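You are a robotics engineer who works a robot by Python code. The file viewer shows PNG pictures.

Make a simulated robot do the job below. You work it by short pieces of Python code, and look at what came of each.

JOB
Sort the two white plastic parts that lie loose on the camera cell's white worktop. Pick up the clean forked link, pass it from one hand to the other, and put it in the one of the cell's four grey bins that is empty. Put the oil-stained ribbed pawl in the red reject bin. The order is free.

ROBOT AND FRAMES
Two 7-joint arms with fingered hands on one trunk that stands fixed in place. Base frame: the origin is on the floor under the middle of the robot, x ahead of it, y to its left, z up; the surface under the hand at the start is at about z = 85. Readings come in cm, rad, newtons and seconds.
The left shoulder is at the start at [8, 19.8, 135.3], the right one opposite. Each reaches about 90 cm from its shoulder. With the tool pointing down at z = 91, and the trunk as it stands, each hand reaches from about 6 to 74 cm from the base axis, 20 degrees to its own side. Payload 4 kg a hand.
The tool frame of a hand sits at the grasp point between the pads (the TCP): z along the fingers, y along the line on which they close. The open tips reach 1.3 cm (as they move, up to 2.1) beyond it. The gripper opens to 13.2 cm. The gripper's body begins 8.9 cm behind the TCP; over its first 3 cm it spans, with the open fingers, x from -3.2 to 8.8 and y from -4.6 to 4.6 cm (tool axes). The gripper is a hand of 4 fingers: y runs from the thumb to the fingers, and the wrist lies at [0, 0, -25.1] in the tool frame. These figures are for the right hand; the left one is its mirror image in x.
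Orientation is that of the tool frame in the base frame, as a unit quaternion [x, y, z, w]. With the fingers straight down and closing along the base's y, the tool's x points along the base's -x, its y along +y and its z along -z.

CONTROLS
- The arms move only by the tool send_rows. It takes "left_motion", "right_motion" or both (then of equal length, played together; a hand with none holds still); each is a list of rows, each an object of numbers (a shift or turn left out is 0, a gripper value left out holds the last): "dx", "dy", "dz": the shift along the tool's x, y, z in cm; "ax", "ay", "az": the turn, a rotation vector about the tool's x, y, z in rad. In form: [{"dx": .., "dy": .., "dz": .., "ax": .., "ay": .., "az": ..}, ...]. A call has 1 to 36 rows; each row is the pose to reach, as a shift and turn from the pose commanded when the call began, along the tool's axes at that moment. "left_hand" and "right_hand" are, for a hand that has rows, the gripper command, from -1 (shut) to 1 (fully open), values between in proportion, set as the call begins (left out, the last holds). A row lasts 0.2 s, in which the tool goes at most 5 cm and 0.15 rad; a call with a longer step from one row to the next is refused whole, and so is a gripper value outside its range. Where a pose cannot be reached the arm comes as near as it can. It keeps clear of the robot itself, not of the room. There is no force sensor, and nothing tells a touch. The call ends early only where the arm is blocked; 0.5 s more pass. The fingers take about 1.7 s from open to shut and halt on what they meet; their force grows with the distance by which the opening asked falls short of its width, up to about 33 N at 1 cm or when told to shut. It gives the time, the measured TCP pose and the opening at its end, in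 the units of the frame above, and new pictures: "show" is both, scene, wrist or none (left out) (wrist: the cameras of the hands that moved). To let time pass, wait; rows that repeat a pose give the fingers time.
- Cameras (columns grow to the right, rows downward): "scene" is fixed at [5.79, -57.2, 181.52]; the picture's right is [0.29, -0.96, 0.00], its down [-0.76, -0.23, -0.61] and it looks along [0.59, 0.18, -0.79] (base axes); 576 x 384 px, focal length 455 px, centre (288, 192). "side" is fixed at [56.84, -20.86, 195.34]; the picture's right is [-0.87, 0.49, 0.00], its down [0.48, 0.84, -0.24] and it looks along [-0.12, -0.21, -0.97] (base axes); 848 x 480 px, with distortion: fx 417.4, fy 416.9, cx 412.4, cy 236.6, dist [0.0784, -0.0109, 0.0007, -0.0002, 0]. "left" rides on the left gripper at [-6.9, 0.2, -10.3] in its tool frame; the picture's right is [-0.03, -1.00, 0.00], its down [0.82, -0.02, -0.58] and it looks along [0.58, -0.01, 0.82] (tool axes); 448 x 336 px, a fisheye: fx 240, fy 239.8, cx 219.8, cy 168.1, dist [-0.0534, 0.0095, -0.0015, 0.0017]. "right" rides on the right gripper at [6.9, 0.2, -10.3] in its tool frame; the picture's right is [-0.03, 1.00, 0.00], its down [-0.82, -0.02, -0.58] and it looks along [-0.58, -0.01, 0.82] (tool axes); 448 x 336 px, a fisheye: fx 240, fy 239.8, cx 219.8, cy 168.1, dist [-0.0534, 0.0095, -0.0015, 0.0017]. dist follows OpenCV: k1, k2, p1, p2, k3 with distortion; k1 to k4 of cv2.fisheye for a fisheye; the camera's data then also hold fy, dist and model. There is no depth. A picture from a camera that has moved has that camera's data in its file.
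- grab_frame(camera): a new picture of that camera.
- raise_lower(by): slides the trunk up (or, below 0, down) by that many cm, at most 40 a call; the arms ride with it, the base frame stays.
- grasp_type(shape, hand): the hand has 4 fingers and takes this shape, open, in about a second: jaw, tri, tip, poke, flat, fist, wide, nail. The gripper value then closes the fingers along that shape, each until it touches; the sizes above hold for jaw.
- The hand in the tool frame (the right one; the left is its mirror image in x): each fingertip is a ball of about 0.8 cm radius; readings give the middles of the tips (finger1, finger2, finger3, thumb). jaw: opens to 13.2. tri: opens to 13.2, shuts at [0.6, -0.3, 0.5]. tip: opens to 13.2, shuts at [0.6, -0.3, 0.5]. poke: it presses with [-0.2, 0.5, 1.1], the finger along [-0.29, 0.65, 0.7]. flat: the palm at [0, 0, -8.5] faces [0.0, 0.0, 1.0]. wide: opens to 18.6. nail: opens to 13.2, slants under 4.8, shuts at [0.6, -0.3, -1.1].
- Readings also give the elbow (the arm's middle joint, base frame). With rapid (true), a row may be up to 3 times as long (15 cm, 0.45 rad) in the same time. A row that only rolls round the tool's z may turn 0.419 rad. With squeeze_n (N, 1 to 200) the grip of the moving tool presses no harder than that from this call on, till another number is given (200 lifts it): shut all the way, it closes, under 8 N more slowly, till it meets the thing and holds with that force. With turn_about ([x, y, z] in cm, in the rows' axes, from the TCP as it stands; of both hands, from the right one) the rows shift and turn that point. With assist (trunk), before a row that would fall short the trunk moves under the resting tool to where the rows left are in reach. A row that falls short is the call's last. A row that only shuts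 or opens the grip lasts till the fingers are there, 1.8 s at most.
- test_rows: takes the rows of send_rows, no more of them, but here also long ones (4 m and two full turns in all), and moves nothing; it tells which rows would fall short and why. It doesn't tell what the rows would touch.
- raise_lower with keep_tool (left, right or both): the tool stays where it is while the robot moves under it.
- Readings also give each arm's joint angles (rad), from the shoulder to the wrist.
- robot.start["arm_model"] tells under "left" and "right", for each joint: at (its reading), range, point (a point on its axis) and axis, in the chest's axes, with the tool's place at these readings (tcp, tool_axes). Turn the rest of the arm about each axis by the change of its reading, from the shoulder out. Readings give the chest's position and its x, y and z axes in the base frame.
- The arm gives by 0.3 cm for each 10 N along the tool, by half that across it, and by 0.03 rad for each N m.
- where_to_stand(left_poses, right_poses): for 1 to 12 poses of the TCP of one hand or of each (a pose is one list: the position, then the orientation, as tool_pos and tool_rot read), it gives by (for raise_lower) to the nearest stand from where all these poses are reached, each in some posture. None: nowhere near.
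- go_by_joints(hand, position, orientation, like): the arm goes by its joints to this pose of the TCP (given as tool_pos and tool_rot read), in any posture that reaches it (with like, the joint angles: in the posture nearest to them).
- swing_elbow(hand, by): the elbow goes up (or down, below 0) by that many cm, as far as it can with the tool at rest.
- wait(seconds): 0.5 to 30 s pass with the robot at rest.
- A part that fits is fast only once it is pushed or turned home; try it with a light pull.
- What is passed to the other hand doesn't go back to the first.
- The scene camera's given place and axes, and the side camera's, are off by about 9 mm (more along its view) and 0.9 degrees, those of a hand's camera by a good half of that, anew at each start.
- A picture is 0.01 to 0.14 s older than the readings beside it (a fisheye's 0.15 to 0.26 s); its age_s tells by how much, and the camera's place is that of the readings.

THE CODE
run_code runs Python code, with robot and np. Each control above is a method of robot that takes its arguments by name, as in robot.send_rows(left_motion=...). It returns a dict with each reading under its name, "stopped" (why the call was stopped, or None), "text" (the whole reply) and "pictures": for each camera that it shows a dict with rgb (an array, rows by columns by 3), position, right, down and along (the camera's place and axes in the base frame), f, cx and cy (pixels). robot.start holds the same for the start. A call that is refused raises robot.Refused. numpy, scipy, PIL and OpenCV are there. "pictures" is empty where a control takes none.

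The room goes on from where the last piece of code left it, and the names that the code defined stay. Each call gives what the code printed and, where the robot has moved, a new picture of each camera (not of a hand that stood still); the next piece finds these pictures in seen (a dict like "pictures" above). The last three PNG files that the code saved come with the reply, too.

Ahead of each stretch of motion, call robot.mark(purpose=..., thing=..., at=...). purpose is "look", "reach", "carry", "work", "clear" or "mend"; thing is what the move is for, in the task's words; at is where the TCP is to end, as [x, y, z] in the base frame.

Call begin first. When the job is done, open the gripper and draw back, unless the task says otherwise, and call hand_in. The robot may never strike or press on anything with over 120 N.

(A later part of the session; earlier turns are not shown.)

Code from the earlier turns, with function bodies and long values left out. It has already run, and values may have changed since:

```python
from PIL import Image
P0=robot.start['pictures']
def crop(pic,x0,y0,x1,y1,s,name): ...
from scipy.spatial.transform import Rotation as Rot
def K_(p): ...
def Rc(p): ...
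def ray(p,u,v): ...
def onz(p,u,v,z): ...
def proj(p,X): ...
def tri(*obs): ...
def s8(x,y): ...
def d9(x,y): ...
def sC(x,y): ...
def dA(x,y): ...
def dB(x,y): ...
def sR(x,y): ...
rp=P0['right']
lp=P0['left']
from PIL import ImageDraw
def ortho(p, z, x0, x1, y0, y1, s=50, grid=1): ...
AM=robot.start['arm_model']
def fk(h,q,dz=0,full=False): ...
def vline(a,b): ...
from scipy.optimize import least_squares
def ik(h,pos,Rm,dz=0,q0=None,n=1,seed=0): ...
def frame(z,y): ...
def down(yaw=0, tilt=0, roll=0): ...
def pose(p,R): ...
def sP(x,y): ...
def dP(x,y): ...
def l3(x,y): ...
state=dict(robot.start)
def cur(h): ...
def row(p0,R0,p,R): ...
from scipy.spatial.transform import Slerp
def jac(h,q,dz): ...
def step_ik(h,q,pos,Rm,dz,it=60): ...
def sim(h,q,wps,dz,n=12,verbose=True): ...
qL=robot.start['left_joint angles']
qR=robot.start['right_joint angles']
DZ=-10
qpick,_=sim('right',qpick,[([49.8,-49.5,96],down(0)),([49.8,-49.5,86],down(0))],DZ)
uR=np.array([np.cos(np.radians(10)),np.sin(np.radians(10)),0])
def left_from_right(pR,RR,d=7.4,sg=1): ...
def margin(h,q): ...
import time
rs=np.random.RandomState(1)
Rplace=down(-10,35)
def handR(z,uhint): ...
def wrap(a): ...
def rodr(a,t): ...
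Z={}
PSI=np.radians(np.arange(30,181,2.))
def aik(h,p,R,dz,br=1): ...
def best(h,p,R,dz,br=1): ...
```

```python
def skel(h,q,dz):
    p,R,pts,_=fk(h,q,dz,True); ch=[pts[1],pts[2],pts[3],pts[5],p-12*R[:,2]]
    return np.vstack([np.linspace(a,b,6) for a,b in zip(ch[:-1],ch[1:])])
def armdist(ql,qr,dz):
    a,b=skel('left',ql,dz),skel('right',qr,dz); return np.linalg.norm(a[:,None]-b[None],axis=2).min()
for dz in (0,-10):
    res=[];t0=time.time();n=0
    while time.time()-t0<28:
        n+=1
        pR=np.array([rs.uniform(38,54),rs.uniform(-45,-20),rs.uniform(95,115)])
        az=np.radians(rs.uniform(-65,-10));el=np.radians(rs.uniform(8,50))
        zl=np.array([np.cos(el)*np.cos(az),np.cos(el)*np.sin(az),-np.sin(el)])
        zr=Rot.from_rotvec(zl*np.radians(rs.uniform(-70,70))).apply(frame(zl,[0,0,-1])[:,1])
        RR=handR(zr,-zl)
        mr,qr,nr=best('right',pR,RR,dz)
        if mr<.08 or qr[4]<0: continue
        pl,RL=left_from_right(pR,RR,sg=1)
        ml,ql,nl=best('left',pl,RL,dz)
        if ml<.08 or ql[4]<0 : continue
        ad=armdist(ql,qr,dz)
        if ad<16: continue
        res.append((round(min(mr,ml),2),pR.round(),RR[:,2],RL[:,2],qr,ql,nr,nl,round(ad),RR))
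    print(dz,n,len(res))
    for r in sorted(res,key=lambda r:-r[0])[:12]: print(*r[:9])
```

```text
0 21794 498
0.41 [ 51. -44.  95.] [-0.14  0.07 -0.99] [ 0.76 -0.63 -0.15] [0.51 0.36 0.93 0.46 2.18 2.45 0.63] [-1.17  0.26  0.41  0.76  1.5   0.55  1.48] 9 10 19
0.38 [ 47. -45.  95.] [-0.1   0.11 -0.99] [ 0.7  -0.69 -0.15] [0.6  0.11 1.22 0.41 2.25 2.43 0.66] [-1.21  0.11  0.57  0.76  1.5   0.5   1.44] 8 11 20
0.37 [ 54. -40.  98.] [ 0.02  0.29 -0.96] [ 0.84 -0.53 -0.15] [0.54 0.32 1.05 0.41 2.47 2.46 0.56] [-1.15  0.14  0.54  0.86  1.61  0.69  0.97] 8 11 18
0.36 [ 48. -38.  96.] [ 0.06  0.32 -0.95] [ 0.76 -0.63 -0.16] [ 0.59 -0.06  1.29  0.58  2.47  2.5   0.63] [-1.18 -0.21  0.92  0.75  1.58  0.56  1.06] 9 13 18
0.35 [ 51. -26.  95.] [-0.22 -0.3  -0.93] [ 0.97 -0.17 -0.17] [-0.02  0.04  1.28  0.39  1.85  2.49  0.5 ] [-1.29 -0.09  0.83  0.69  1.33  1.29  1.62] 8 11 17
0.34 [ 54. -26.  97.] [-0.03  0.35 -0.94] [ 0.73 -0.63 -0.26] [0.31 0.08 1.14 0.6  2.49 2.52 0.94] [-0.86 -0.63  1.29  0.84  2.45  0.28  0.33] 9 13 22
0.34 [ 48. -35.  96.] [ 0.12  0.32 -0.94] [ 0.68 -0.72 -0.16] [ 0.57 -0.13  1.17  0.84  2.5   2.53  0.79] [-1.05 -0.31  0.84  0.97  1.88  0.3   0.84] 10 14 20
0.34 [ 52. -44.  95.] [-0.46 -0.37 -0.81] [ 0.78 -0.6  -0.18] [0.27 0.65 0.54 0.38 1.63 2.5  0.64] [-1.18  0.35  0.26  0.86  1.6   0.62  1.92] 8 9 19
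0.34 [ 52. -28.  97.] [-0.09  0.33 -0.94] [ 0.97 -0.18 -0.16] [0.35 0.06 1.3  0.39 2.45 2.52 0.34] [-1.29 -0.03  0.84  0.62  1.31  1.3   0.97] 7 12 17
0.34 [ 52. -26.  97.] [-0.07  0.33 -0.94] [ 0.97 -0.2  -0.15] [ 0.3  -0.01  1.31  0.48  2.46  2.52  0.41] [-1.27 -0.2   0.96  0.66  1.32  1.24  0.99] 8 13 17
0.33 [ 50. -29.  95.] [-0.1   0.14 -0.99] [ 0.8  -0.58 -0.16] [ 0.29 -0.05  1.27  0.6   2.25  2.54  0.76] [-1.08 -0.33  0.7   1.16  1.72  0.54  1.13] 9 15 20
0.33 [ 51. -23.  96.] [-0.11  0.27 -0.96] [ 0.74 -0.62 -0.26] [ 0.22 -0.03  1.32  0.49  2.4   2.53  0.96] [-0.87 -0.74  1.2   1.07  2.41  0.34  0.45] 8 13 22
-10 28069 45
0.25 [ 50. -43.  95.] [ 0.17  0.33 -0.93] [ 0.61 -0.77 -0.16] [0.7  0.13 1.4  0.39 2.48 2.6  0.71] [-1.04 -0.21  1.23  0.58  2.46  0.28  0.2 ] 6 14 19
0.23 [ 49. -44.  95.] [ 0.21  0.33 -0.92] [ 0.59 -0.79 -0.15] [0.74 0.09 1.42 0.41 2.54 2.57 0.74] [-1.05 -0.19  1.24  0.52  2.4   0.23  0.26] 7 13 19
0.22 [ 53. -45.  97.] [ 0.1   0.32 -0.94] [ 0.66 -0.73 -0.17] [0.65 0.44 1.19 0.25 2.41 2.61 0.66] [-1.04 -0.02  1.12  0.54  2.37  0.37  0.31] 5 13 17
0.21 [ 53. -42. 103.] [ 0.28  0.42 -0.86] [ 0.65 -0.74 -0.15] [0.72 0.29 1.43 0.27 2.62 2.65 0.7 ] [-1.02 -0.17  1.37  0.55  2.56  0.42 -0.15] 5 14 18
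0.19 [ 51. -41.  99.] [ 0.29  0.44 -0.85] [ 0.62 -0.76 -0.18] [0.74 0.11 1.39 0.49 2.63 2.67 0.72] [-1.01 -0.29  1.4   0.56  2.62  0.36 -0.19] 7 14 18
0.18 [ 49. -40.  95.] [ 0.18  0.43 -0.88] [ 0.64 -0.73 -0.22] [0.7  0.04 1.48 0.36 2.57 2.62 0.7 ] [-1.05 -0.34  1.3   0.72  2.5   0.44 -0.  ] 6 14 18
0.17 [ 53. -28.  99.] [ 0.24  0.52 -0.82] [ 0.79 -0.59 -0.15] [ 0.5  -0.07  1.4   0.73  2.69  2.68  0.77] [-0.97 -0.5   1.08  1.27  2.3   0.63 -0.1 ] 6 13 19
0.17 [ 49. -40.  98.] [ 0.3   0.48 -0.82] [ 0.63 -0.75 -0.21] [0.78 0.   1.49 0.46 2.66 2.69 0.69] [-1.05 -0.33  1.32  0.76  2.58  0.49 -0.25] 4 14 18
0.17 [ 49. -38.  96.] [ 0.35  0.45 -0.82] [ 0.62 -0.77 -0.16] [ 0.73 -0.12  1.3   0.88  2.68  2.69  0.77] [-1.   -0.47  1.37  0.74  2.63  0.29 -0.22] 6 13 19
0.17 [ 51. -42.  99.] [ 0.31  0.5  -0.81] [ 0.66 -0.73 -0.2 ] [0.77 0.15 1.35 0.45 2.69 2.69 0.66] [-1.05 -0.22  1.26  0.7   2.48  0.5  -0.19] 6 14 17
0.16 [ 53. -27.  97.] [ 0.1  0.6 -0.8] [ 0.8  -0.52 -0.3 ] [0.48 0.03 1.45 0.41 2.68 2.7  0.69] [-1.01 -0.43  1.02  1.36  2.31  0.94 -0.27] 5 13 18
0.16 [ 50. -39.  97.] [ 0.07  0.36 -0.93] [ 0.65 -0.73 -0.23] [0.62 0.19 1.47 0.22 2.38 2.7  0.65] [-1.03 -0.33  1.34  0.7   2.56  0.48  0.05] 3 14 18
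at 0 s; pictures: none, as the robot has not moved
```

```python
def tips(h,st=None):
    st=st or state
    p=np.array(st[h+'_tool_pos']);R=Rot.from_quat(st[h+'_tool_rot']).as_matrix()
    return p+np.array(st[h+'_fingertips'])@R.T
def overlay(p,pts,box,s,name,rad=0.8,col=(0,255,0)):
    x0,y0,x1,y1=box
    im=Image.fromarray(p['rgb'])
    im=im.point(lambda v:int(255*(v/255)**0.75)).crop(box).resize((int((x1-x0)*s),int((y1-y0)*s)),Image.BICUBIC); d=ImageDraw.Draw(im)
    for X in pts:
        o=X-p['position'];a=np.cross(o,[.3,.5,.8]);a/=np.linalg.norm(a);b=np.cross(o,a);b/=np.linalg.norm(b)
        c=proj(p,[X+rad*(np.cos(t)*a+np.sin(t)*b) for t in np.linspace(0,2*np.pi,24)])
        for u,v in c: u=(u+.5-x0)*s;v=(v+.5-y0)*s; d.ellipse([u-1,v-1,u+1,v+1],fill=col)
    if name: im.save(name)
    return im
overlay(rp,tips('right'),(30,80,410,220),4,'a.png');overlay(lp,tips('left'),(30,80,410,220),4,'b.png')
from scipy.interpolate import CubicSpline, PchipInterpolator
from scipy.spatial.transform import RotationSpline
def curve(p0,R0,wps,m=300):
    P=np.array([p0]+[w[0] for w in wps],float);Rs=Rot.from_matrix([R0]+[w[1] for w in wps])
    L=np.maximum(np.linalg.norm(np.diff(P,axis=0),axis=1)/5,(Rs[1:]*Rs[:-1].inv()).magnitude()/.15)+1e-4
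    t=np.r_[0,np.cumsum(L)];s=np.linspace(0,t[-1],m)
    p=PchipInterpolator(t,P)(s); r=(RotationSpline(t,Rs) if len(t)>2 else Slerp(t,Rs))(s)
    c=np.r_[0,np.cumsum(np.maximum(np.linalg.norm(np.diff(p,axis=0),axis=1)/5,(r[1:]*r[:-1].inv()).magnitude()/.15)+1e-9)]
    return p,r,c
def plan(left=None,right=None,n=None,speed=.8):
    cs={h:curve(*cur(h),w) for h,w in(('left',left),('right',right)) if w}
    need=max(c[2][-1] for c in cs.values())
    n=n or max(2,int(np.ceil(need/speed))+1)
    v=np.minimum(1,np.minimum(np.arange(n)+1,n-np.arange(n))/2.2); f=np.cumsum(v)/v.sum()
    out={};poses={}
    for h,(p,r,c) in cs.items():
        idx=np.interp(f*c[-1],c,np.arange(len(c)));sl=Slerp(np.arange(len(c)),r)
        ps=[(np.array([np.interp(i,np.arange(len(c)),p[:,k]) for k in range(3)]),sl(i).as_matrix()) for i in idx]
        poses[h]=ps; out[h+'_motion']=[row(*cur(h),*a) for a in ps]
    return out,poses
def gap(g): return float(np.clip(2*g/13.2-1,-1,1))
def go(left=None,right=None,n=None,speed=.8,**kw):
    global state
    rows,_=plan(left,right,n,speed); r=robot.send_rows(**rows,**kw); state={**state,**r}
    print(r['text']); return r
def zdir(az,el):
    az,el=np.radians([az,el]);return np.array([np.cos(el)*np.cos(az),np.cos(el)*np.sin(az),-np.sin(el)])
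for pR,az,el,ro in [([50,-36,98],-35,13,0),([50,-36,98],-35,13,12),([50,-36,98],-35,13,-12),([51,-34,99],-30,14,-10),([51,-34,99],-30,14,10)]:
    zl=zdir(az,el);zr=Rot.from_rotvec(zl*np.radians(ro)).apply(frame(zl,[0,0,-1])[:,1]);RR=handR(zr,-zl)
    a=best('right',pR,RR,0);print(pR,az,el,ro,zr,a)
    for sg in(1,-1):
        pl,RL=left_from_right(pR,RR,sg=sg);b=best('left',pl,RL,0);print('   ',sg,pl,b,armdist(b[1],a[1],0),best('left',pl-7*zl,RL,0))
```

```text
[50, -36, 98] -35 13 0 [-0.18  0.13 -0.97] (np.float64(0.23586922603176563), array([0.4 , 0.17, 1.31, 0.27, 2.14, 2.58, 0.58]), 5)
    1 [ 44.09 -31.86  99.66] (np.float64(0.6996738129561866), array([-1.17, -0.22,  0.96,  0.83,  1.8 ,  0.69,  1.05]), 14) 16.701696941402734 (np.float64(0.5971731373867208), array([-1.27, -0.48,  1.06,  1.06,  1.79,  0.84,  0.97]), 14)
    -1 [ 44.09 -31.86  99.66] (np.float64(0.6996738129561866), array([-1.17, -0.22,  0.96,  0.83,  1.8 ,  0.69, -2.1 ]), 14) 16.701696941402734 (np.float64(0.5971731373867208), array([-1.27, -0.48,  1.06,  1.06,  1.79,  0.84, -2.17]), 14)
[50, -36, 98] -35 13 12 [-0.06  0.3  -0.95] (np.float64(0.271029224797132), array([0.5 , 0.11, 1.28, 0.39, 2.34, 2.59, 0.55]), 6)
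    1 [ 44.09 -31.86  99.66] (np.float64(0.6996738129561866), array([-1.17, -0.22,  0.96,  0.83,  1.8 ,  0.69,  0.84]), 14) 16.566466848653132 (np.float64(0.5971731373867208), array([-1.27, -0.48,  1.06,  1.06,  1.79,  0.84,  0.76]), 14)
    -1 [ 44.09 -31.86  99.66] (np.float64(0.6965365512407025), array([-1.17, -0.22,  0.96,  0.83,  1.8 ,  0.69, -2.31]), 14) 16.566466848653132 (np.float64(0.5971731373867208), array([-1.27, -0.48,  1.06,  1.06,  1.79,  0.84, -2.38]), 14)
[50, -36, 98] -35 13 -12 [-0.3  -0.04 -0.95] (np.float64(0.18458145984643815), array([0.3 , 0.24, 1.25, 0.22, 1.91, 2.63, 0.56]), 4)
    1 [ 44.09 -31.86  99.66] (np.float64(0.6996738129561866), array([-1.17, -0.22,  0.96,  0.83,  1.8 ,  0.69,  1.26]), 14) 16.43409123280512 (np.float64(0.5971731373867208), array([-1.27, -0.48,  1.06,  1.06,  1.79,  0.84,  1.18]), 14)
    -1 [ 44.09 -31.86  99.66] (np.float64(0.6996738129561866), array([-1.17, -0.22,  0.96,  0.83,  1.8 ,  0.69, -1.89]), 14) 16.43409123280512 (np.float64(0.5971731373867208), array([-1.27, -0.48,  1.06,  1.06,  1.79,  0.84, -1.96]), 14)
[51, -34, 99] -30 14 -10 [-0.29 -0.03 -0.96] (np.float64(0.13396997679597922), array([0.26, 0.27, 1.22, 0.26, 1.85, 2.73, 0.43]), 4)
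    1 [ 44.78 -30.41 100.79] (np.float64(0.6875601338478503), array([-1.18, -0.19,  0.89,  0.94,  1.81,  0.84,  1.12]), 14) 14.63570307863332 (np.float64(0.5719297815178284), array([-1.3 , -0.43,  1.  ,  1.14,  1.77,  1.  ,  1.06]), 13)
    -1 [ 44.78 -30.41 100.79] (np.float64(0.6875601338478503), array([-1.18, -0.19,  0.89,  0.94,  1.81,  0.84, -2.02]), 14) 14.63570307863332 (np.float64(0.5719297815178284), array([-1.3 , -0.43,  1.  ,  1.14,  1.77,  1.  , -2.08]), 13)
[51, -34, 99] -30 14 10 [-0.12  0.27 -0.96] (np.float64(0.20597014508460232), array([0.43, 0.17, 1.33, 0.24, 2.31, 2.58, 0.53]), 5)
    1 [ 44.78 -30.41 100.79] (np.float64(0.6875601338478503), array([-1.18, -0.19,  0.89,  0.94,  1.81,  0.84,  0.77]), 14) 15.580386014505873 (np.float64(0.5719297815178284), array([-1.3 , -0.43,  1.  ,  1.14,  1.77,  1.  ,  0.71]), 13)
    -1 [ 44.78 -30.41 100.79] (np.float64(0.6598050939334265), array([-1.18, -0.23,  1.  ,  0.84,  1.78,  0.82, -2.31]), 14) 15.580287848698891 (np.float64(0.5719297815178284), array([-1.3 , -0.43,  1.  ,  1.14,  1.77,  1.  , -2.43]), 13)
at 0 s; pictures: a.png, b.png
```

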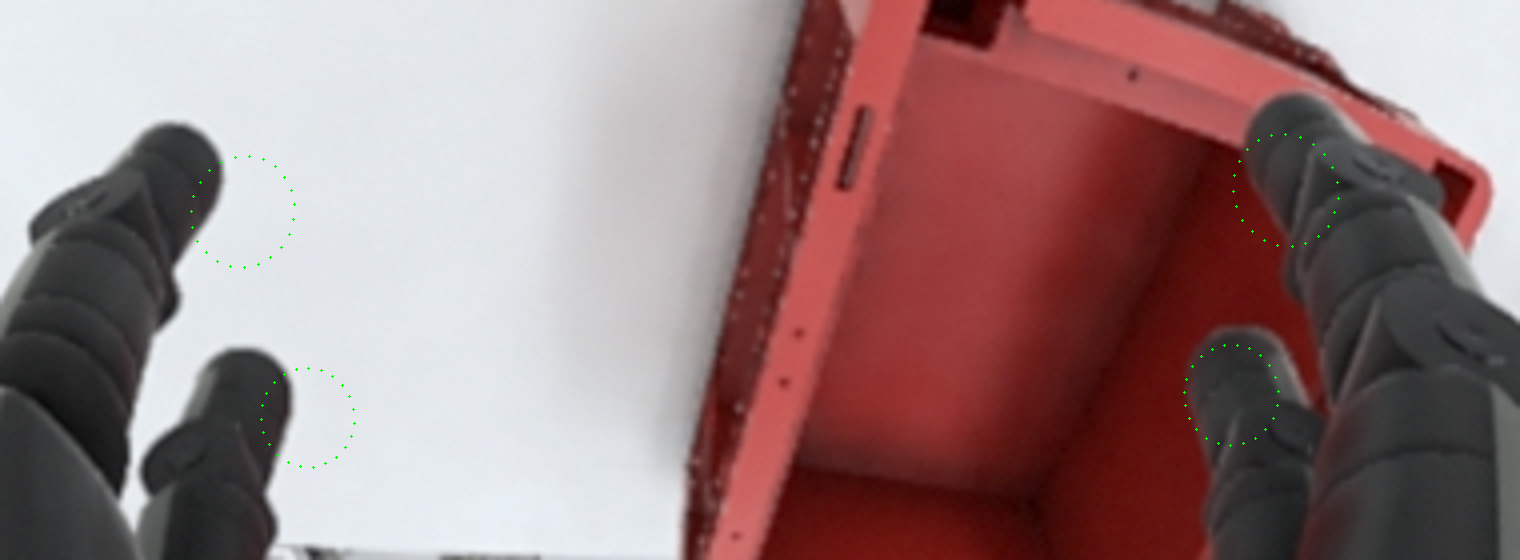

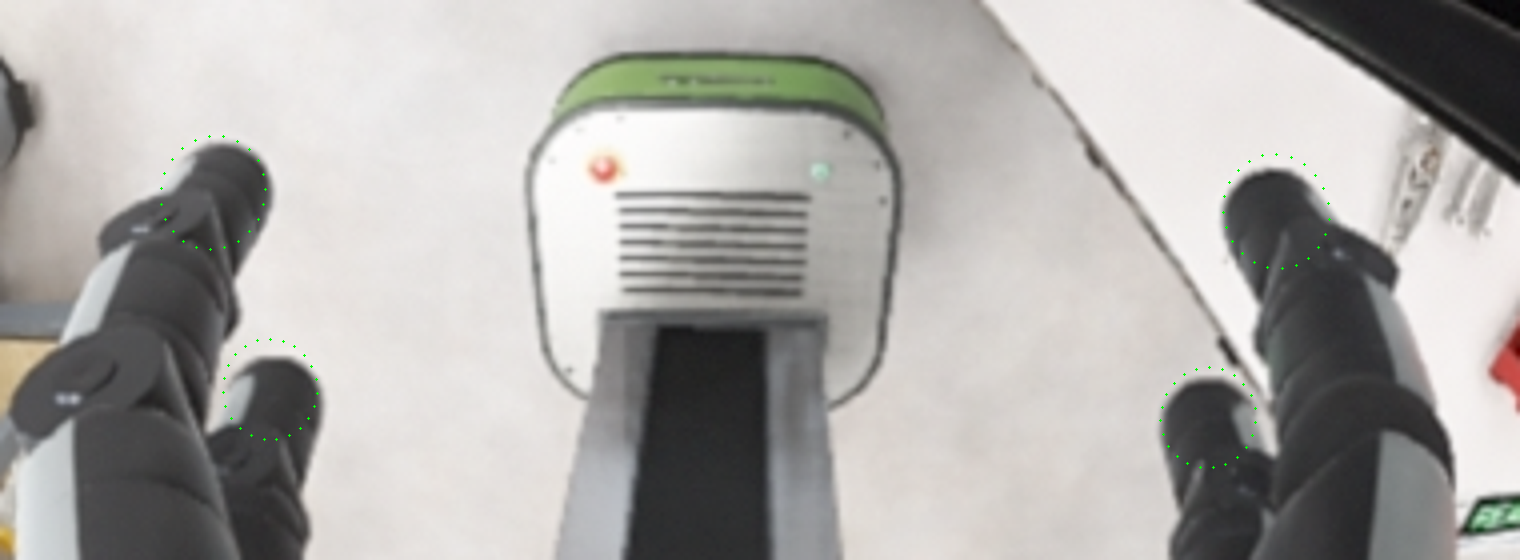

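```python
def corr(p,x):
    R=Rc(p); R2=R@Rot.from_rotvec(x[3:]).as_matrix(); q=dict(p); q['position']=np.array(p['position'])+R@x[:3]
    q['right'],q['down'],q['along']=R2.T; return q
def c4(x,y): return [30+x/4-.5,80+y/4-.5]
obs={'right':np.array([c4(1295,143),c4(1238,372),c4(245,393),c4(172,173)]),'left':np.array([c4(221,193),c4(273,402),c4(1208,424),c4(1274,218)])}
CAL={}
for h,p in(('right',rp),('left',lp)):
    T=tips(h,robot.start)
    r=least_squares(lambda x:np.r_[((proj(corr(p,x),T)-obs[h])/1.2).ravel(),x[:3]/.5,x[3:]/.008],np.zeros(6)); CAL[h]=r.x
    print(h,r.x[:3],np.degrees(r.x[3:]),r.fun[:8])
rc=corr(rp,CAL['right'])
def r3(x,y): return (rc,x/3-.5,y/3-.5)
for k,(a,b) in {'red near right':(r3(775,192),dB(524,170)),'red near left':(r3(1210,368),dB(609,436)),'red far right':(r3(592,786),dB(82,275)),'dot':(r3(1134,103),dB(755,513))}.items(): print(k,*tri(a,b))
def handover(pR,az,el,ro,sg):
    zl=zdir(az,el);zr=Rot.from_rotvec(zl*np.radians(ro)).apply(frame(zl,[0,0,-1])[:,1]);RR=handR(zr,-zl)
    pl,RL=left_from_right(pR,RR,sg=sg); return np.array(pR,float),RR,pl,RL
for sg in(1,-1):
    pH,RH,pl,RL=handover([50,-39,97],-37,12,12,sg);zl=RL[:,2]
    a=best('right',pH,RH,0);b=best('left',pl,RL,0);print(sg,a,b,armdist(b[1],a[1],0))
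    wl=[([45,-6,114],Slerp([0,1],Rot.from_matrix([down(0),RL]))(.15).as_matrix()),(pl-10*zl+[0,6,3],RL),(pl-6*zl,RL),(pl,RL),([58,-26,110],down(-20,55)),([68,-24,105],down(-12,35))]
    sim('left',qL,wl,0)
    print(robot.test_rows(left_motion=[row(*cur('left'),*w) for w in wl])['text'])
wr=[([44,-59,107],down(0)),([49.4,-49.4,97],down(0)),([49.4,-49.4,86],down(0)),([49.4,-49,91],down(0)),(pH,RH)]
sim('right',qR,wr,0)
print(robot.test_rows(right_motion=[row(*cur('right'),*w) for w in wr])['text'])
```

```text
right [0.51 0.39 1.16] [-0.1   0.1  -0.05] [-0.04  0.14 -0.19 -0.19  0.07  0.25  0.32 -0.06]
left [-0.07 -0.04 -0.1 ] [ 0.2   0.11 -0.02] [-0.53  1.27  0.33 -1.48 -0.03 -0.16  0.34  0.13]
red near right [ 25.92 -75.12  99.61] [0.6, 0.6]
red near left [ 30.49 -56.77  99.49] [0.4, 0.4]
red far right [ 54.3  -82.46  99.54] [0.17, 0.17]
dot [ 20.56 -52.18  84.92] [0.35, 0.35]
1 (np.float64(0.3183104271496202), array([0.55, 0.16, 1.24, 0.35, 2.41, 2.49, 0.6 ]), 8) (np.float64(0.692952424836955), array([-1.17, -0.08,  0.8 ,  0.81,  1.75,  0.64,  0.92]), 12) 17.62604958479933
left [ 45.  -6. 114.] err 0.55 worst 0.81 [-0.56 -0.15  1.66  0.76  1.94  2.86 -2.16] J3 [  5.9   21.1  118.72] J4 [ 20.25  12.02 121.27] W [ 41.92  -1.67 138.2 ]
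left [ 36.41 -22.76 103.62] err 0.00 worst 0.01 [-1.26 -0.19  0.12  1.99  2.    0.96  0.37] J3 [  7.04  22.86 118.85] J4 [  7.76  20.57 101.84] W [ 16.78  -7.95 108.83]
left [ 39.53 -31.11  99.79] err 0.00 worst 0.01 [-1.25  0.09  0.04  1.64  1.93  0.85  0.56] J3 [  8.51  18.28 118.6 ] J4 [ 10.32  12.77 102.43] W [ 19.91 -16.31 105.  ]
left [ 44.22 -34.64  98.54] err 0.01 worst 0.01 [-1.17  0.27 -0.01  1.43  1.94  0.72  0.65] J3 [  9.73  15.68 119.12] J4 [ 12.73   8.5  103.81] W [ 24.59 -19.83 103.76]
left [ 58. -26. 110.] err 0.00 worst 0.01 [-0.9   0.43  0.37  1.33  2.23  1.53 -1.54] J3 [ 12.41  14.22 120.09] J4 [ 21.48   2.75 111.07] W [ 38.65 -18.95 124.41]
left [ 68. -24. 105.] err 0.00 worst 0.00 [-0.73  1.01  0.1   0.69  2.4   1.51 -1.48] J3 [ 18.63  10.34 126.33] J4 [ 31.07  -0.72 122.11] W [ 53.89 -20.99 125.58]
left hand would fall short: row 1 (row 1: joint 3, 6 at its end (1 is at the shoulder); short by 5.5 cm and 0.122 rad; another posture of the arm reaches the last pose; with assist the robot looks for a place from which the rows are in reach)
left fingertips at the last pose, as now bent (base frame): [[71.1, -17.1, 105.6], [68.2, -16.5, 103.5], [65.1, -30.9, 103.5], [68.0, -31.5, 105.6]]
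-1 (np.float64(0.3183104271496202), array([0.55, 0.16, 1.24, 0.35, 2.41, 2.49, 0.6 ]), 8) (np.float64(0.692952424836955), array([-1.17, -0.08,  0.8 ,  0.81,  1.75,  0.64, -2.23]), 12) 17.62604958479933
left [ 45.  -6. 114.] err 1.05 worst 1.09 [-0.74 -0.08  1.66  0.63  1.57  2.86 -2.57] J3 [  7.08  20.62 118.58] J4 [ 19.45   9.33 122.38] W [ 39.16  -8.64 137.63]
left [ 36.41 -22.76 103.62] err 0.00 worst 0.00 [-1.26 -0.66  0.98  1.42  1.89  0.84 -2.52] J3 [  4.91  29.6  122.07] J4 [  7.53  21.3  107.27] W [ 16.78  -7.96 108.84]
left [ 39.53 -31.11  99.79] err 0.00 worst 0.00 [-1.25 -0.27  0.81  1.1   1.81  0.77 -2.37] J3 [  6.63  23.98 119.13] J4 [ 10.3   12.83 106.59] W [ 19.9  -16.31 105.01]
left [ 44.22 -34.64  98.54] err 0.01 worst 0.01 [-1.17 -0.04  0.69  0.92  1.8   0.66 -2.29] J3 [  7.78  20.33 118.54] J4 [ 12.81   8.3  107.36] W [ 24.59 -19.84 103.77]
left [ 58. -26. 110.] err 0.00 worst 0.00 [-0.9   0.26  0.78  1.01  2.25  1.43 -1.46] J3 [ 10.69  16.39 119.09] J4 [ 20.8    3.61 113.64] W [ 38.65 -18.95 124.41]
left [ 68. -24. 105.] err 0.00 worst 0.00 [-0.73  0.94  0.36  0.44  2.43  1.42 -1.43] J3 [ 18.14  10.78 125.37] J4 [ 30.94  -0.61 124.24] W [ 53.89 -20.99 125.58]
left hand would fall short: row 1, 2 (row 1: joint 3, 6 at its end (1 is at the shoulder); short by 5.4 cm and 0.227 rad; another posture of the arm reaches the last pose; with assist the robot looks for a place from which the rows are in reach)
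left fingertips at the last pose, as now bent (base frame): [[71.1, -17.1, 105.6], [68.2, -16.5, 103.5], [65.1, -30.9, 103.5], [68.0, -31.5, 105.6]]
right [ 44. -59. 107.] err 0.00 worst 0.01 [ 0.83  0.46  0.94  0.66  1.84  2.86 -0.55] J3 [ 13.07 -25.25 120.28] J4 [ 24.66 -37.91 120.96] W [ 44.   -58.99 132.14]
right [ 49.4 -49.4  97. ] err 0.00 worst 0.00 [ 0.62  0.37  0.57  1.06  2.02  2.67 -0.18] J3 [ 12.91 -23.24 119.64] J4 [ 25.65 -32.39 112.63] W [ 49.4  -49.4  122.14]
right [ 49.4 -49.4  86. ] err 0.00 worst 0.00 [0.62 0.44 0.22 1.1  2.37 2.19 0.18] J3 [ 13.8  -23.88 120.11] J4 [ 24.49 -31.55 109.05] W [ 49.4  -49.4  111.14]
right [ 49.4 -49.   91. ] err 0.01 worst 0.01 [0.62 0.4  0.35 1.14 2.22 2.42 0.03] J3 [ 13.31 -23.48 119.83] J4 [ 24.82 -31.62 110.01] W [ 49.4  -48.99 116.14]
right [ 50. -39.  97.] err 0.00 worst 0.01 [0.55 0.22 0.92 0.75 2.1  2.86 0.32] J3 [ 11.07 -21.63 118.92] J4 [ 25.31 -30.43 115.03] W [ 50.94 -46.25 121.06]
every row is in reach
right fingertips at the last pose, as now bent (base frame): [[51.7, -31.5, 98.7], [54.9, -33.2, 98.1], [47.8, -45.7, 94.6], [44.6, -44.1, 95.3]]
at 0 s; pictures: scene, side
```

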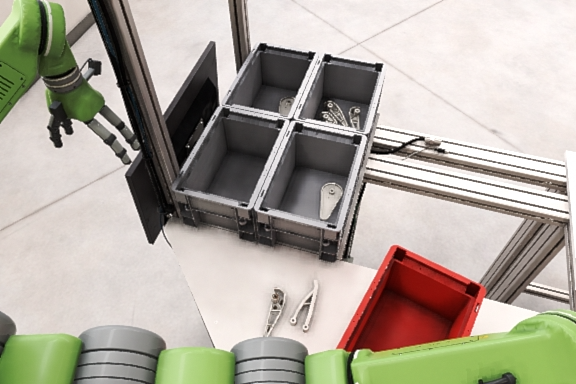

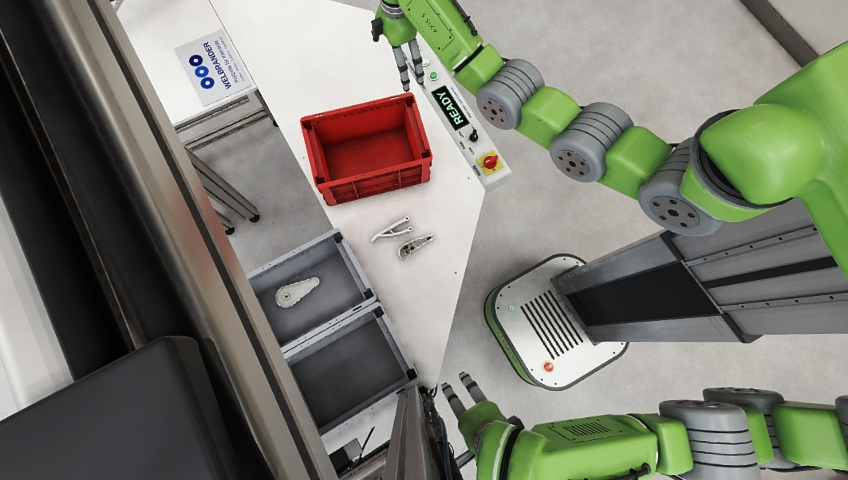

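```python
pH,RH,plH,RLH=handover([50,-39,97],-37,12,12,1);zl=RLH[:,2]
SL=Slerp([0,1],Rot.from_matrix([down(0),RLH]))
print(np.degrees(Rot.from_matrix(RLH@down(0).T).as_rotvec()))
wl=[([49,-3.8,115],down(0,20,0)),([43,-9,109],SL(.6).as_matrix()),([38,-20,103.5],RLH)]
wr=[([44.5,-58,106.5],down(0,3)),([49.4,-49.3,96],down(0))]
rows,poses=plan(wl,wr,speed=.85)
print(len(rows['left_motion']))
print(robot.test_rows(**rows)['text'])
for (p,R),(p2,R2) in zip(poses['left'],poses['right']):
    print(p,R[:,2],'cam',p+R@[-8.8,0,-10.3],'tip',p+R@[-3.5,-8.2,0.5],best('left',p,R,0)[0].round(2),'| R',p2)
```

```text
[-67.02 -42.69  34.36]
15
every row is in reach
left fingertips at the last pose, as now bent (base frame): [[39.1, -16.7, 96.7], [36.8, -19.4, 96.0], [37.4, -23.7, 110.2], [39.6, -21.0, 110.9]]
right fingertips at the last pose, as now bent (base frame): [[47.4, -41.6, 95.7], [51.0, -41.7, 95.7], [51.0, -56.5, 95.7], [47.4, -56.4, 95.7]]
[ 52.23  -3.62 117.03] [ 0.06  0.   -1.  ] cam [ 60.34  -3.63 127.88] tip [ 55.74 -11.82 116.75] 0.06 | R [ 28.66 -77.54 110.09]
[ 50.91  -3.66 116.27] [ 0.18  0.01 -0.98] cam [ 57.7   -3.81 128.  ] tip [ 54.41 -11.88 116.33] 0.02 | R [ 30.52 -75.5  110.03]
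[ 49.47  -3.76 115.35] [ 0.31  0.01 -0.95] cam [ 54.69  -3.89 127.84] tip [ 52.93 -11.97 115.86] 0.07 | R [ 32.54 -73.25 109.88]
[ 47.93  -4.05 114.12] [ 0.4  -0.04 -0.91] cam [ 51.81  -3.27 127.07] tip [ 51.46 -12.14 115.53] 0.16 | R [ 34.54 -70.97 109.64]
[ 46.75  -4.72 113.02] [ 0.44 -0.14 -0.89] cam [ 50.12  -2.28 125.92] tip [ 50.48 -12.45 115.5 ] 0.25 | R [ 36.49 -68.67 109.31]
[ 45.88  -5.49 112.13] [ 0.45 -0.23 -0.86] cam [ 49.08  -1.36 124.62] tip [ 49.83 -12.73 115.56] 0.37 | R [ 38.4  -66.35 108.88]
[ 45.12  -6.33 111.3 ] [ 0.45 -0.33 -0.83] cam [ 48.21  -0.57 123.16] tip [ 49.3  -12.96 115.59] 0.46 | R [ 40.25 -64.   108.34]
[ 44.37  -7.25 110.48] [ 0.46 -0.41 -0.78] cam [ 47.29   0.05 121.52] tip [ 48.76 -13.15 115.55] 0.5 | R [ 42.02 -61.63 107.7 ]
[ 43.58  -8.26 109.62] [ 0.48 -0.49 -0.72] cam [ 46.17   0.44 119.67] tip [ 48.12 -13.34 115.4 ] 0.39 | R [ 43.7  -59.22 106.93]
[ 42.67  -9.44 108.65] [ 0.52 -0.55 -0.65] cam [ 44.66   0.5  117.63] tip [ 47.24 -13.6  115.1 ] 0.22 | R [ 45.25 -56.82 105.9 ]
[ 41.65 -11.16 107.56] [ 0.58 -0.59 -0.56] cam [ 42.73  -0.21 115.47] tip [ 46.07 -14.36 114.64] 0.14 | R [ 46.52 -54.75 104.1 ]
[ 40.59 -13.4  106.4 ] [ 0.64 -0.61 -0.46] cam [ 40.57  -1.71 113.24] tip [ 44.67 -15.65 114.02] 0.17 | R [ 47.55 -52.97 101.88]
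[ 39.5  -16.03 105.2 ] [ 0.71 -0.61 -0.36] cam [ 38.34  -3.8  110.91] tip [ 43.12 -17.35 113.26] 0.33 | R [ 48.42 -51.36  99.45]
[ 38.5  -18.64 104.07] [ 0.76 -0.6  -0.26] cam [ 36.37  -6.07 108.63] tip [ 41.63 -19.1  112.42] 0.62 | R [ 49.09 -49.98  97.16]
[ 38.  -20.  103.5] [ 0.78 -0.59 -0.21] cam [ 35.44  -7.29 107.43] tip [ 40.88 -20.02 111.95] 0.68 | R [ 49.4 -49.3  96. ]
at 0 s; pictures: scene, side
```

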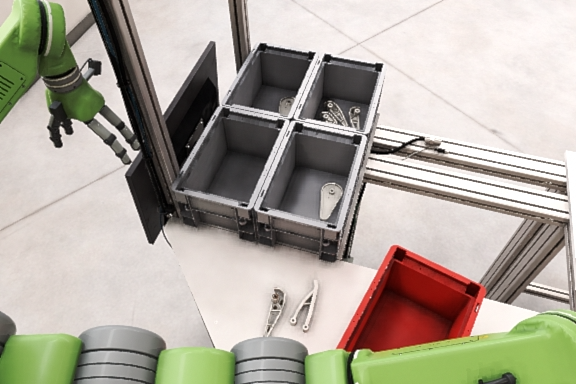

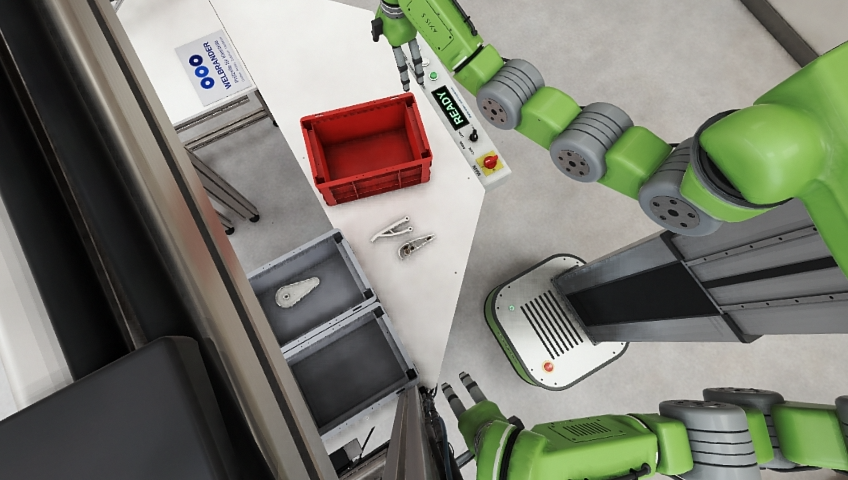

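```python
wr=[([45,-56.3,106],down(0,3)),([49.4,-49.3,95.5],down(0))]
robot.mark(purpose="reach",thing="clean forked link",at=[49.4,-49.3,86])
r=go(wl,wr,speed=.85,left_hand=gap(5),right_hand=gap(5.5),show='both')
P1=r['pictures']; S1=dict(state)
```

```text
time: 4.3
left_tool_pos: [37.77, -19.88, 103.66]
left_tool_rot: [-0.272, 0.728, -0.531, 0.337]
left_finger_gap: 4.98
left_shape: jaw
left_fingertips: [[-1.84, 3.32, 0.47], [1.73, 3.33, 0.42], [1.84, -3.3, 0.54], [-1.78, -3.36, 0.49]]
left_joint angles: [-1.185, -0.49, 0.557, 1.848, 2.098, 0.892, 0.328]
left_elbow: [6.96, 22.59, 101.9]
right_tool_pos: [49.2, -49.16, 95.74]
right_tool_rot: [0.0, 1.0, -0.001, 0.001]
right_finger_gap: 5.59
right_shape: jaw
right_fingertips: [[1.87, 3.51, 0.56], [-1.85, 3.52, 0.49], [-1.86, -3.5, 0.54], [1.81, -3.57, 0.5]]
right_joint angles: [0.618, 0.182, 1.098, 0.592, 2.244, 2.381, 0.058]
right_elbow: [24.6, -31.48, 115.49]
left joints allow a turn about the tool's z of: [3.491, -2.618]
right joints allow a turn about the tool's z of: [3.316, -3.316]
trunk travel left (down, up): [-76.2, 7.8]
chest position: [0.22, -0.11, 133.22]
chest axes: [[1.0, 0.0, -0.0014], [0.0, 1.0, 0.0011], [0.0014, -0.0011, 1.0]]
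at 4 s; pictures: scene, right, left, side
```

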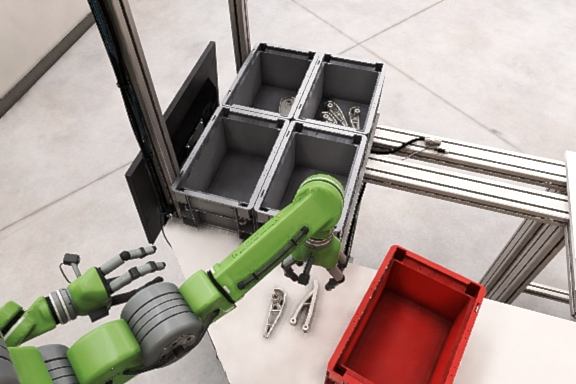

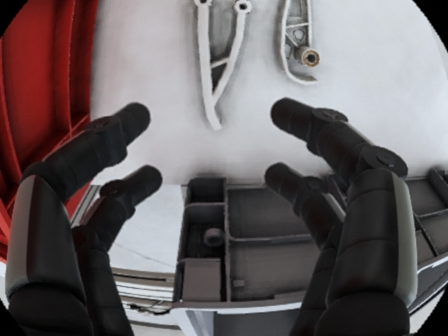

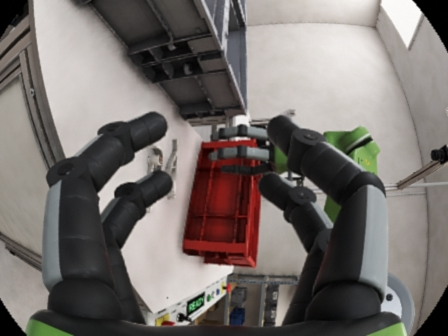

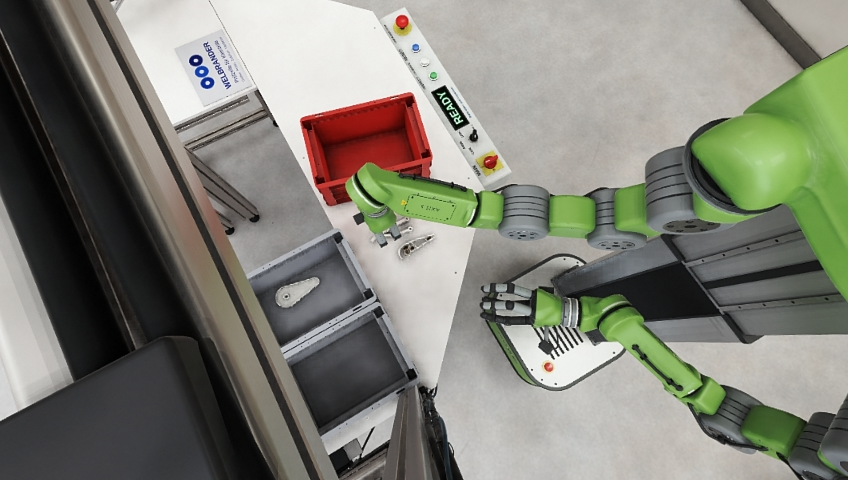

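```python
rc=corr(P1['right'],CAL['right']); lc=corr(P1['left'],CAL['left'])
overlay(rc,tips('right'),(100,0,340,210),5,'a.png')
overlay(lc,np.r_[tips('left'),tips('right')],(120,100,310,220),7,'b.png')
i1=overlay(P1['scene'],tips('right'),(250,240,360,345),8,None)
i2=overlay(P1['side'],tips('right'),(350,185,450,275),8,None)
im=Image.new('RGB',(1680,840));im.paste(i1,(0,0));im.paste(i2,(880,0));im.save('c.png')
```

```text
Traceback (most recent call last):
  File "code18", line 6, in <module>
    i2=overlay(P1['side'],tips('right'),(350,185,450,275),8,None)
               ~~^^^^^^^^
KeyError: 'side'
at 4 s; pictures: a.png, b.png
```

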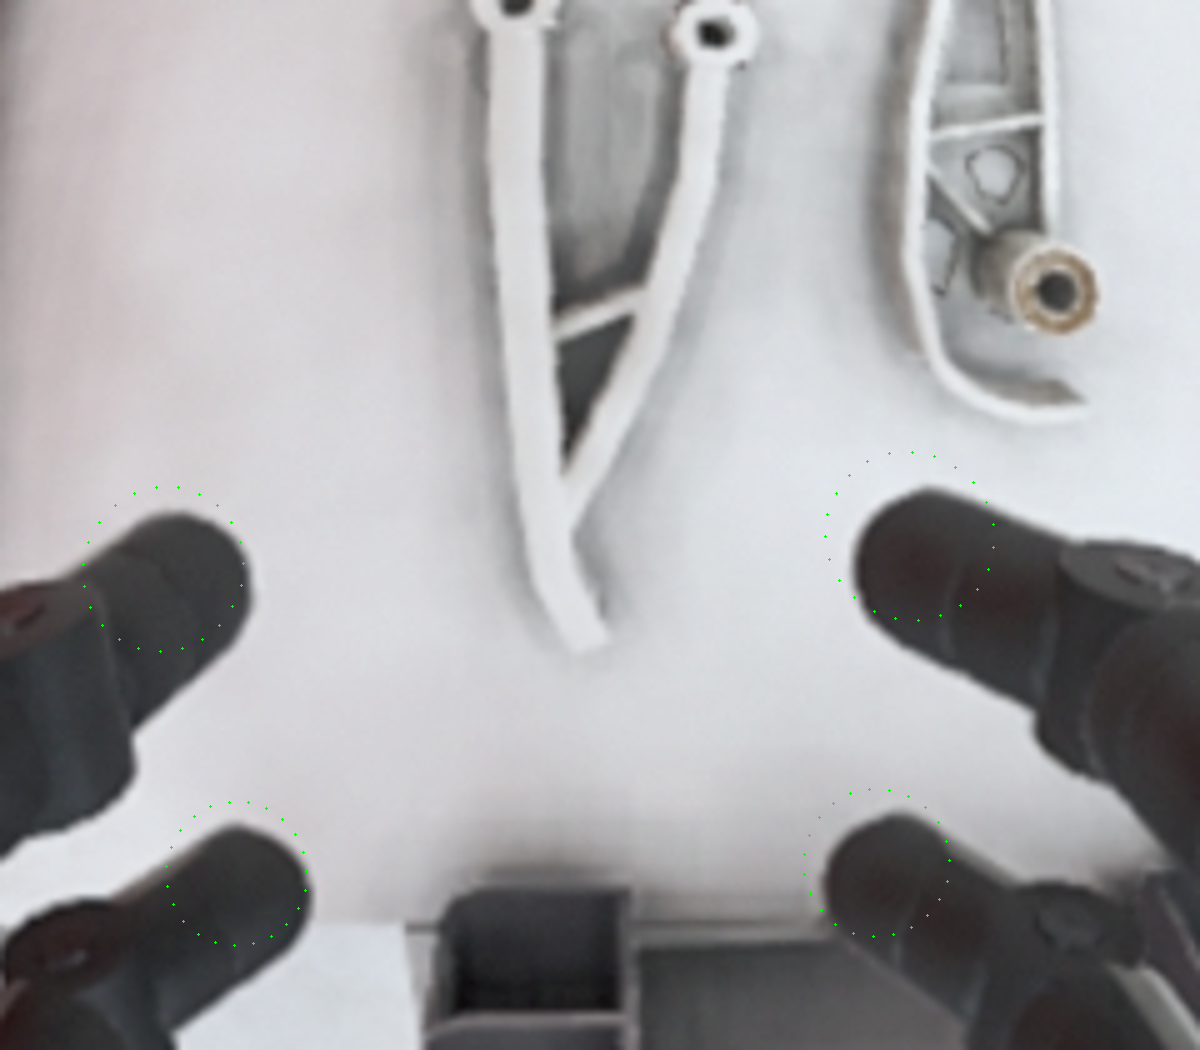

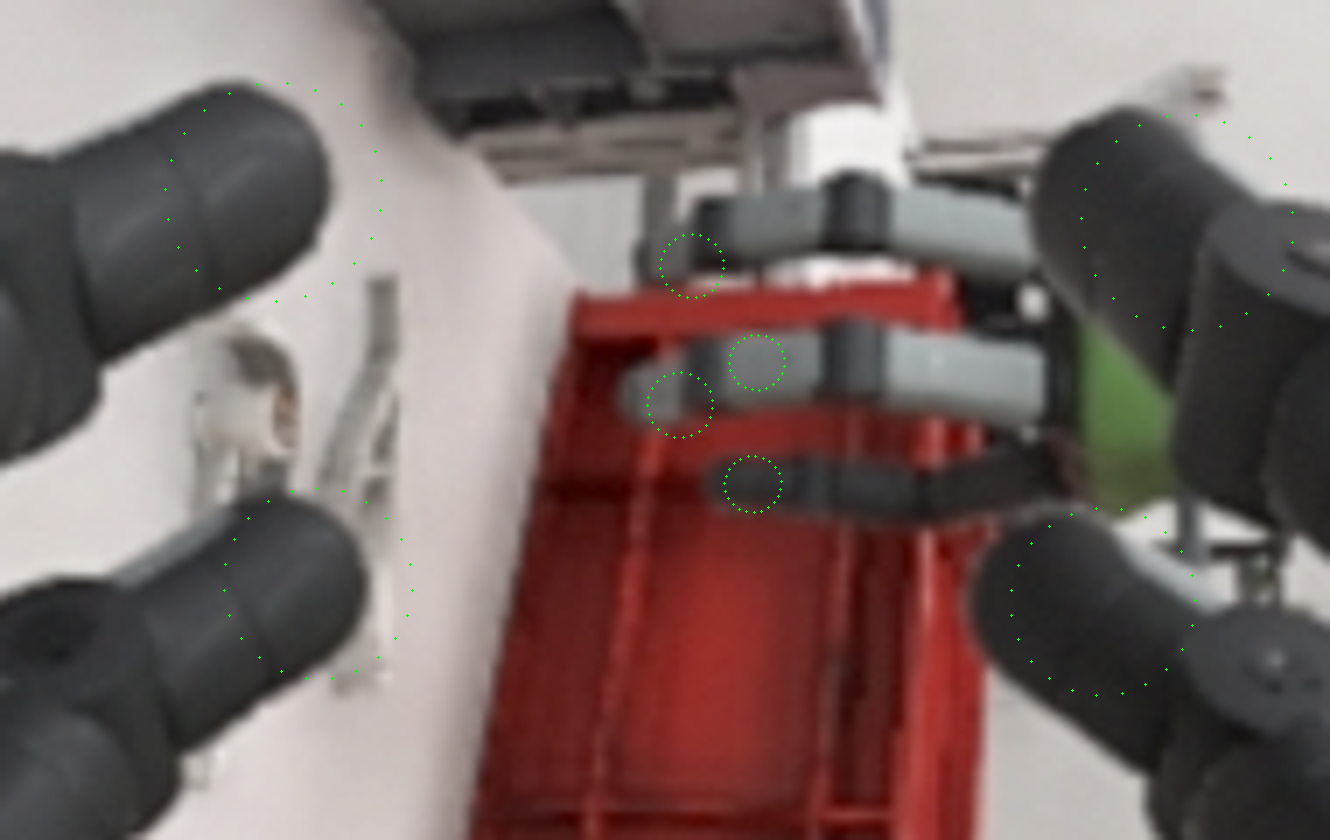

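```python
def toolpose(h,st): return np.array(st[h+'_tool_pos']),Rot.from_quat(st[h+'_tool_rot']).as_matrix()
S0=robot.start
for h in('left','right'):
    for st,P in((S0,P0),(S1,P1),(S1,seen)):
        p,R=toolpose(h,st); print(h,R.T@(P[h]['position']-p),(R.T@Rc(P[h])).T.ravel().round(4).tolist(),P[h].get('age_s'))
P1b=dict(seen)
i1=overlay(seen['scene'],tips('right'),(250,240,360,345),8,None)
i2=overlay(seen['side'],tips('right'),(350,185,450,275),8,None)
im=Image.new('RGB',(1680,840));im.paste(i1,(0,0));im.paste(i2,(880,0));im.save('c.png')
overlay(corr(seen['right'],CAL['right']),tips('right'),(100,0,340,210),5,'a.png')
overlay(corr(seen['left'],CAL['left']),np.r_[tips('left'),tips('right')],(120,100,310,220),7,'b.png')
```

```text
left [ -6.81  -0.09 -10.18] [-0.0253, -0.9997, 0.0006, 0.8135, -0.0209, -0.5812, 0.5809, -0.0143, 0.8138] 0.212
left [ -6.85   0.26 -10.25] [-0.0252, -0.9996, 0.0033, 0.8165, -0.0224, -0.5768, 0.5767, -0.0119, 0.8169] 0.204
left [ -6.85   0.26 -10.25] [-0.0252, -0.9996, 0.0033, 0.8165, -0.0224, -0.5768, 0.5767, -0.0119, 0.8169] 0.204
right [  6.91   0.18 -10.42] [-0.0264, 0.9997, 0.0013, -0.8157, -0.0208, -0.5781, -0.5778, -0.0164, 0.8159] 0.161
right [  6.73   0.22 -10.45] [-0.0255, 0.9997, -0.0016, -0.8168, -0.0219, -0.5765, -0.5764, -0.0134, 0.8171] 0.185
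right [  6.73   0.22 -10.45] [-0.0255, 0.9997, -0.0016, -0.8168, -0.0219, -0.5765, -0.5764, -0.0134, 0.8171] 0.185
at 4 s; pictures: c.png, a.png, b.png
```

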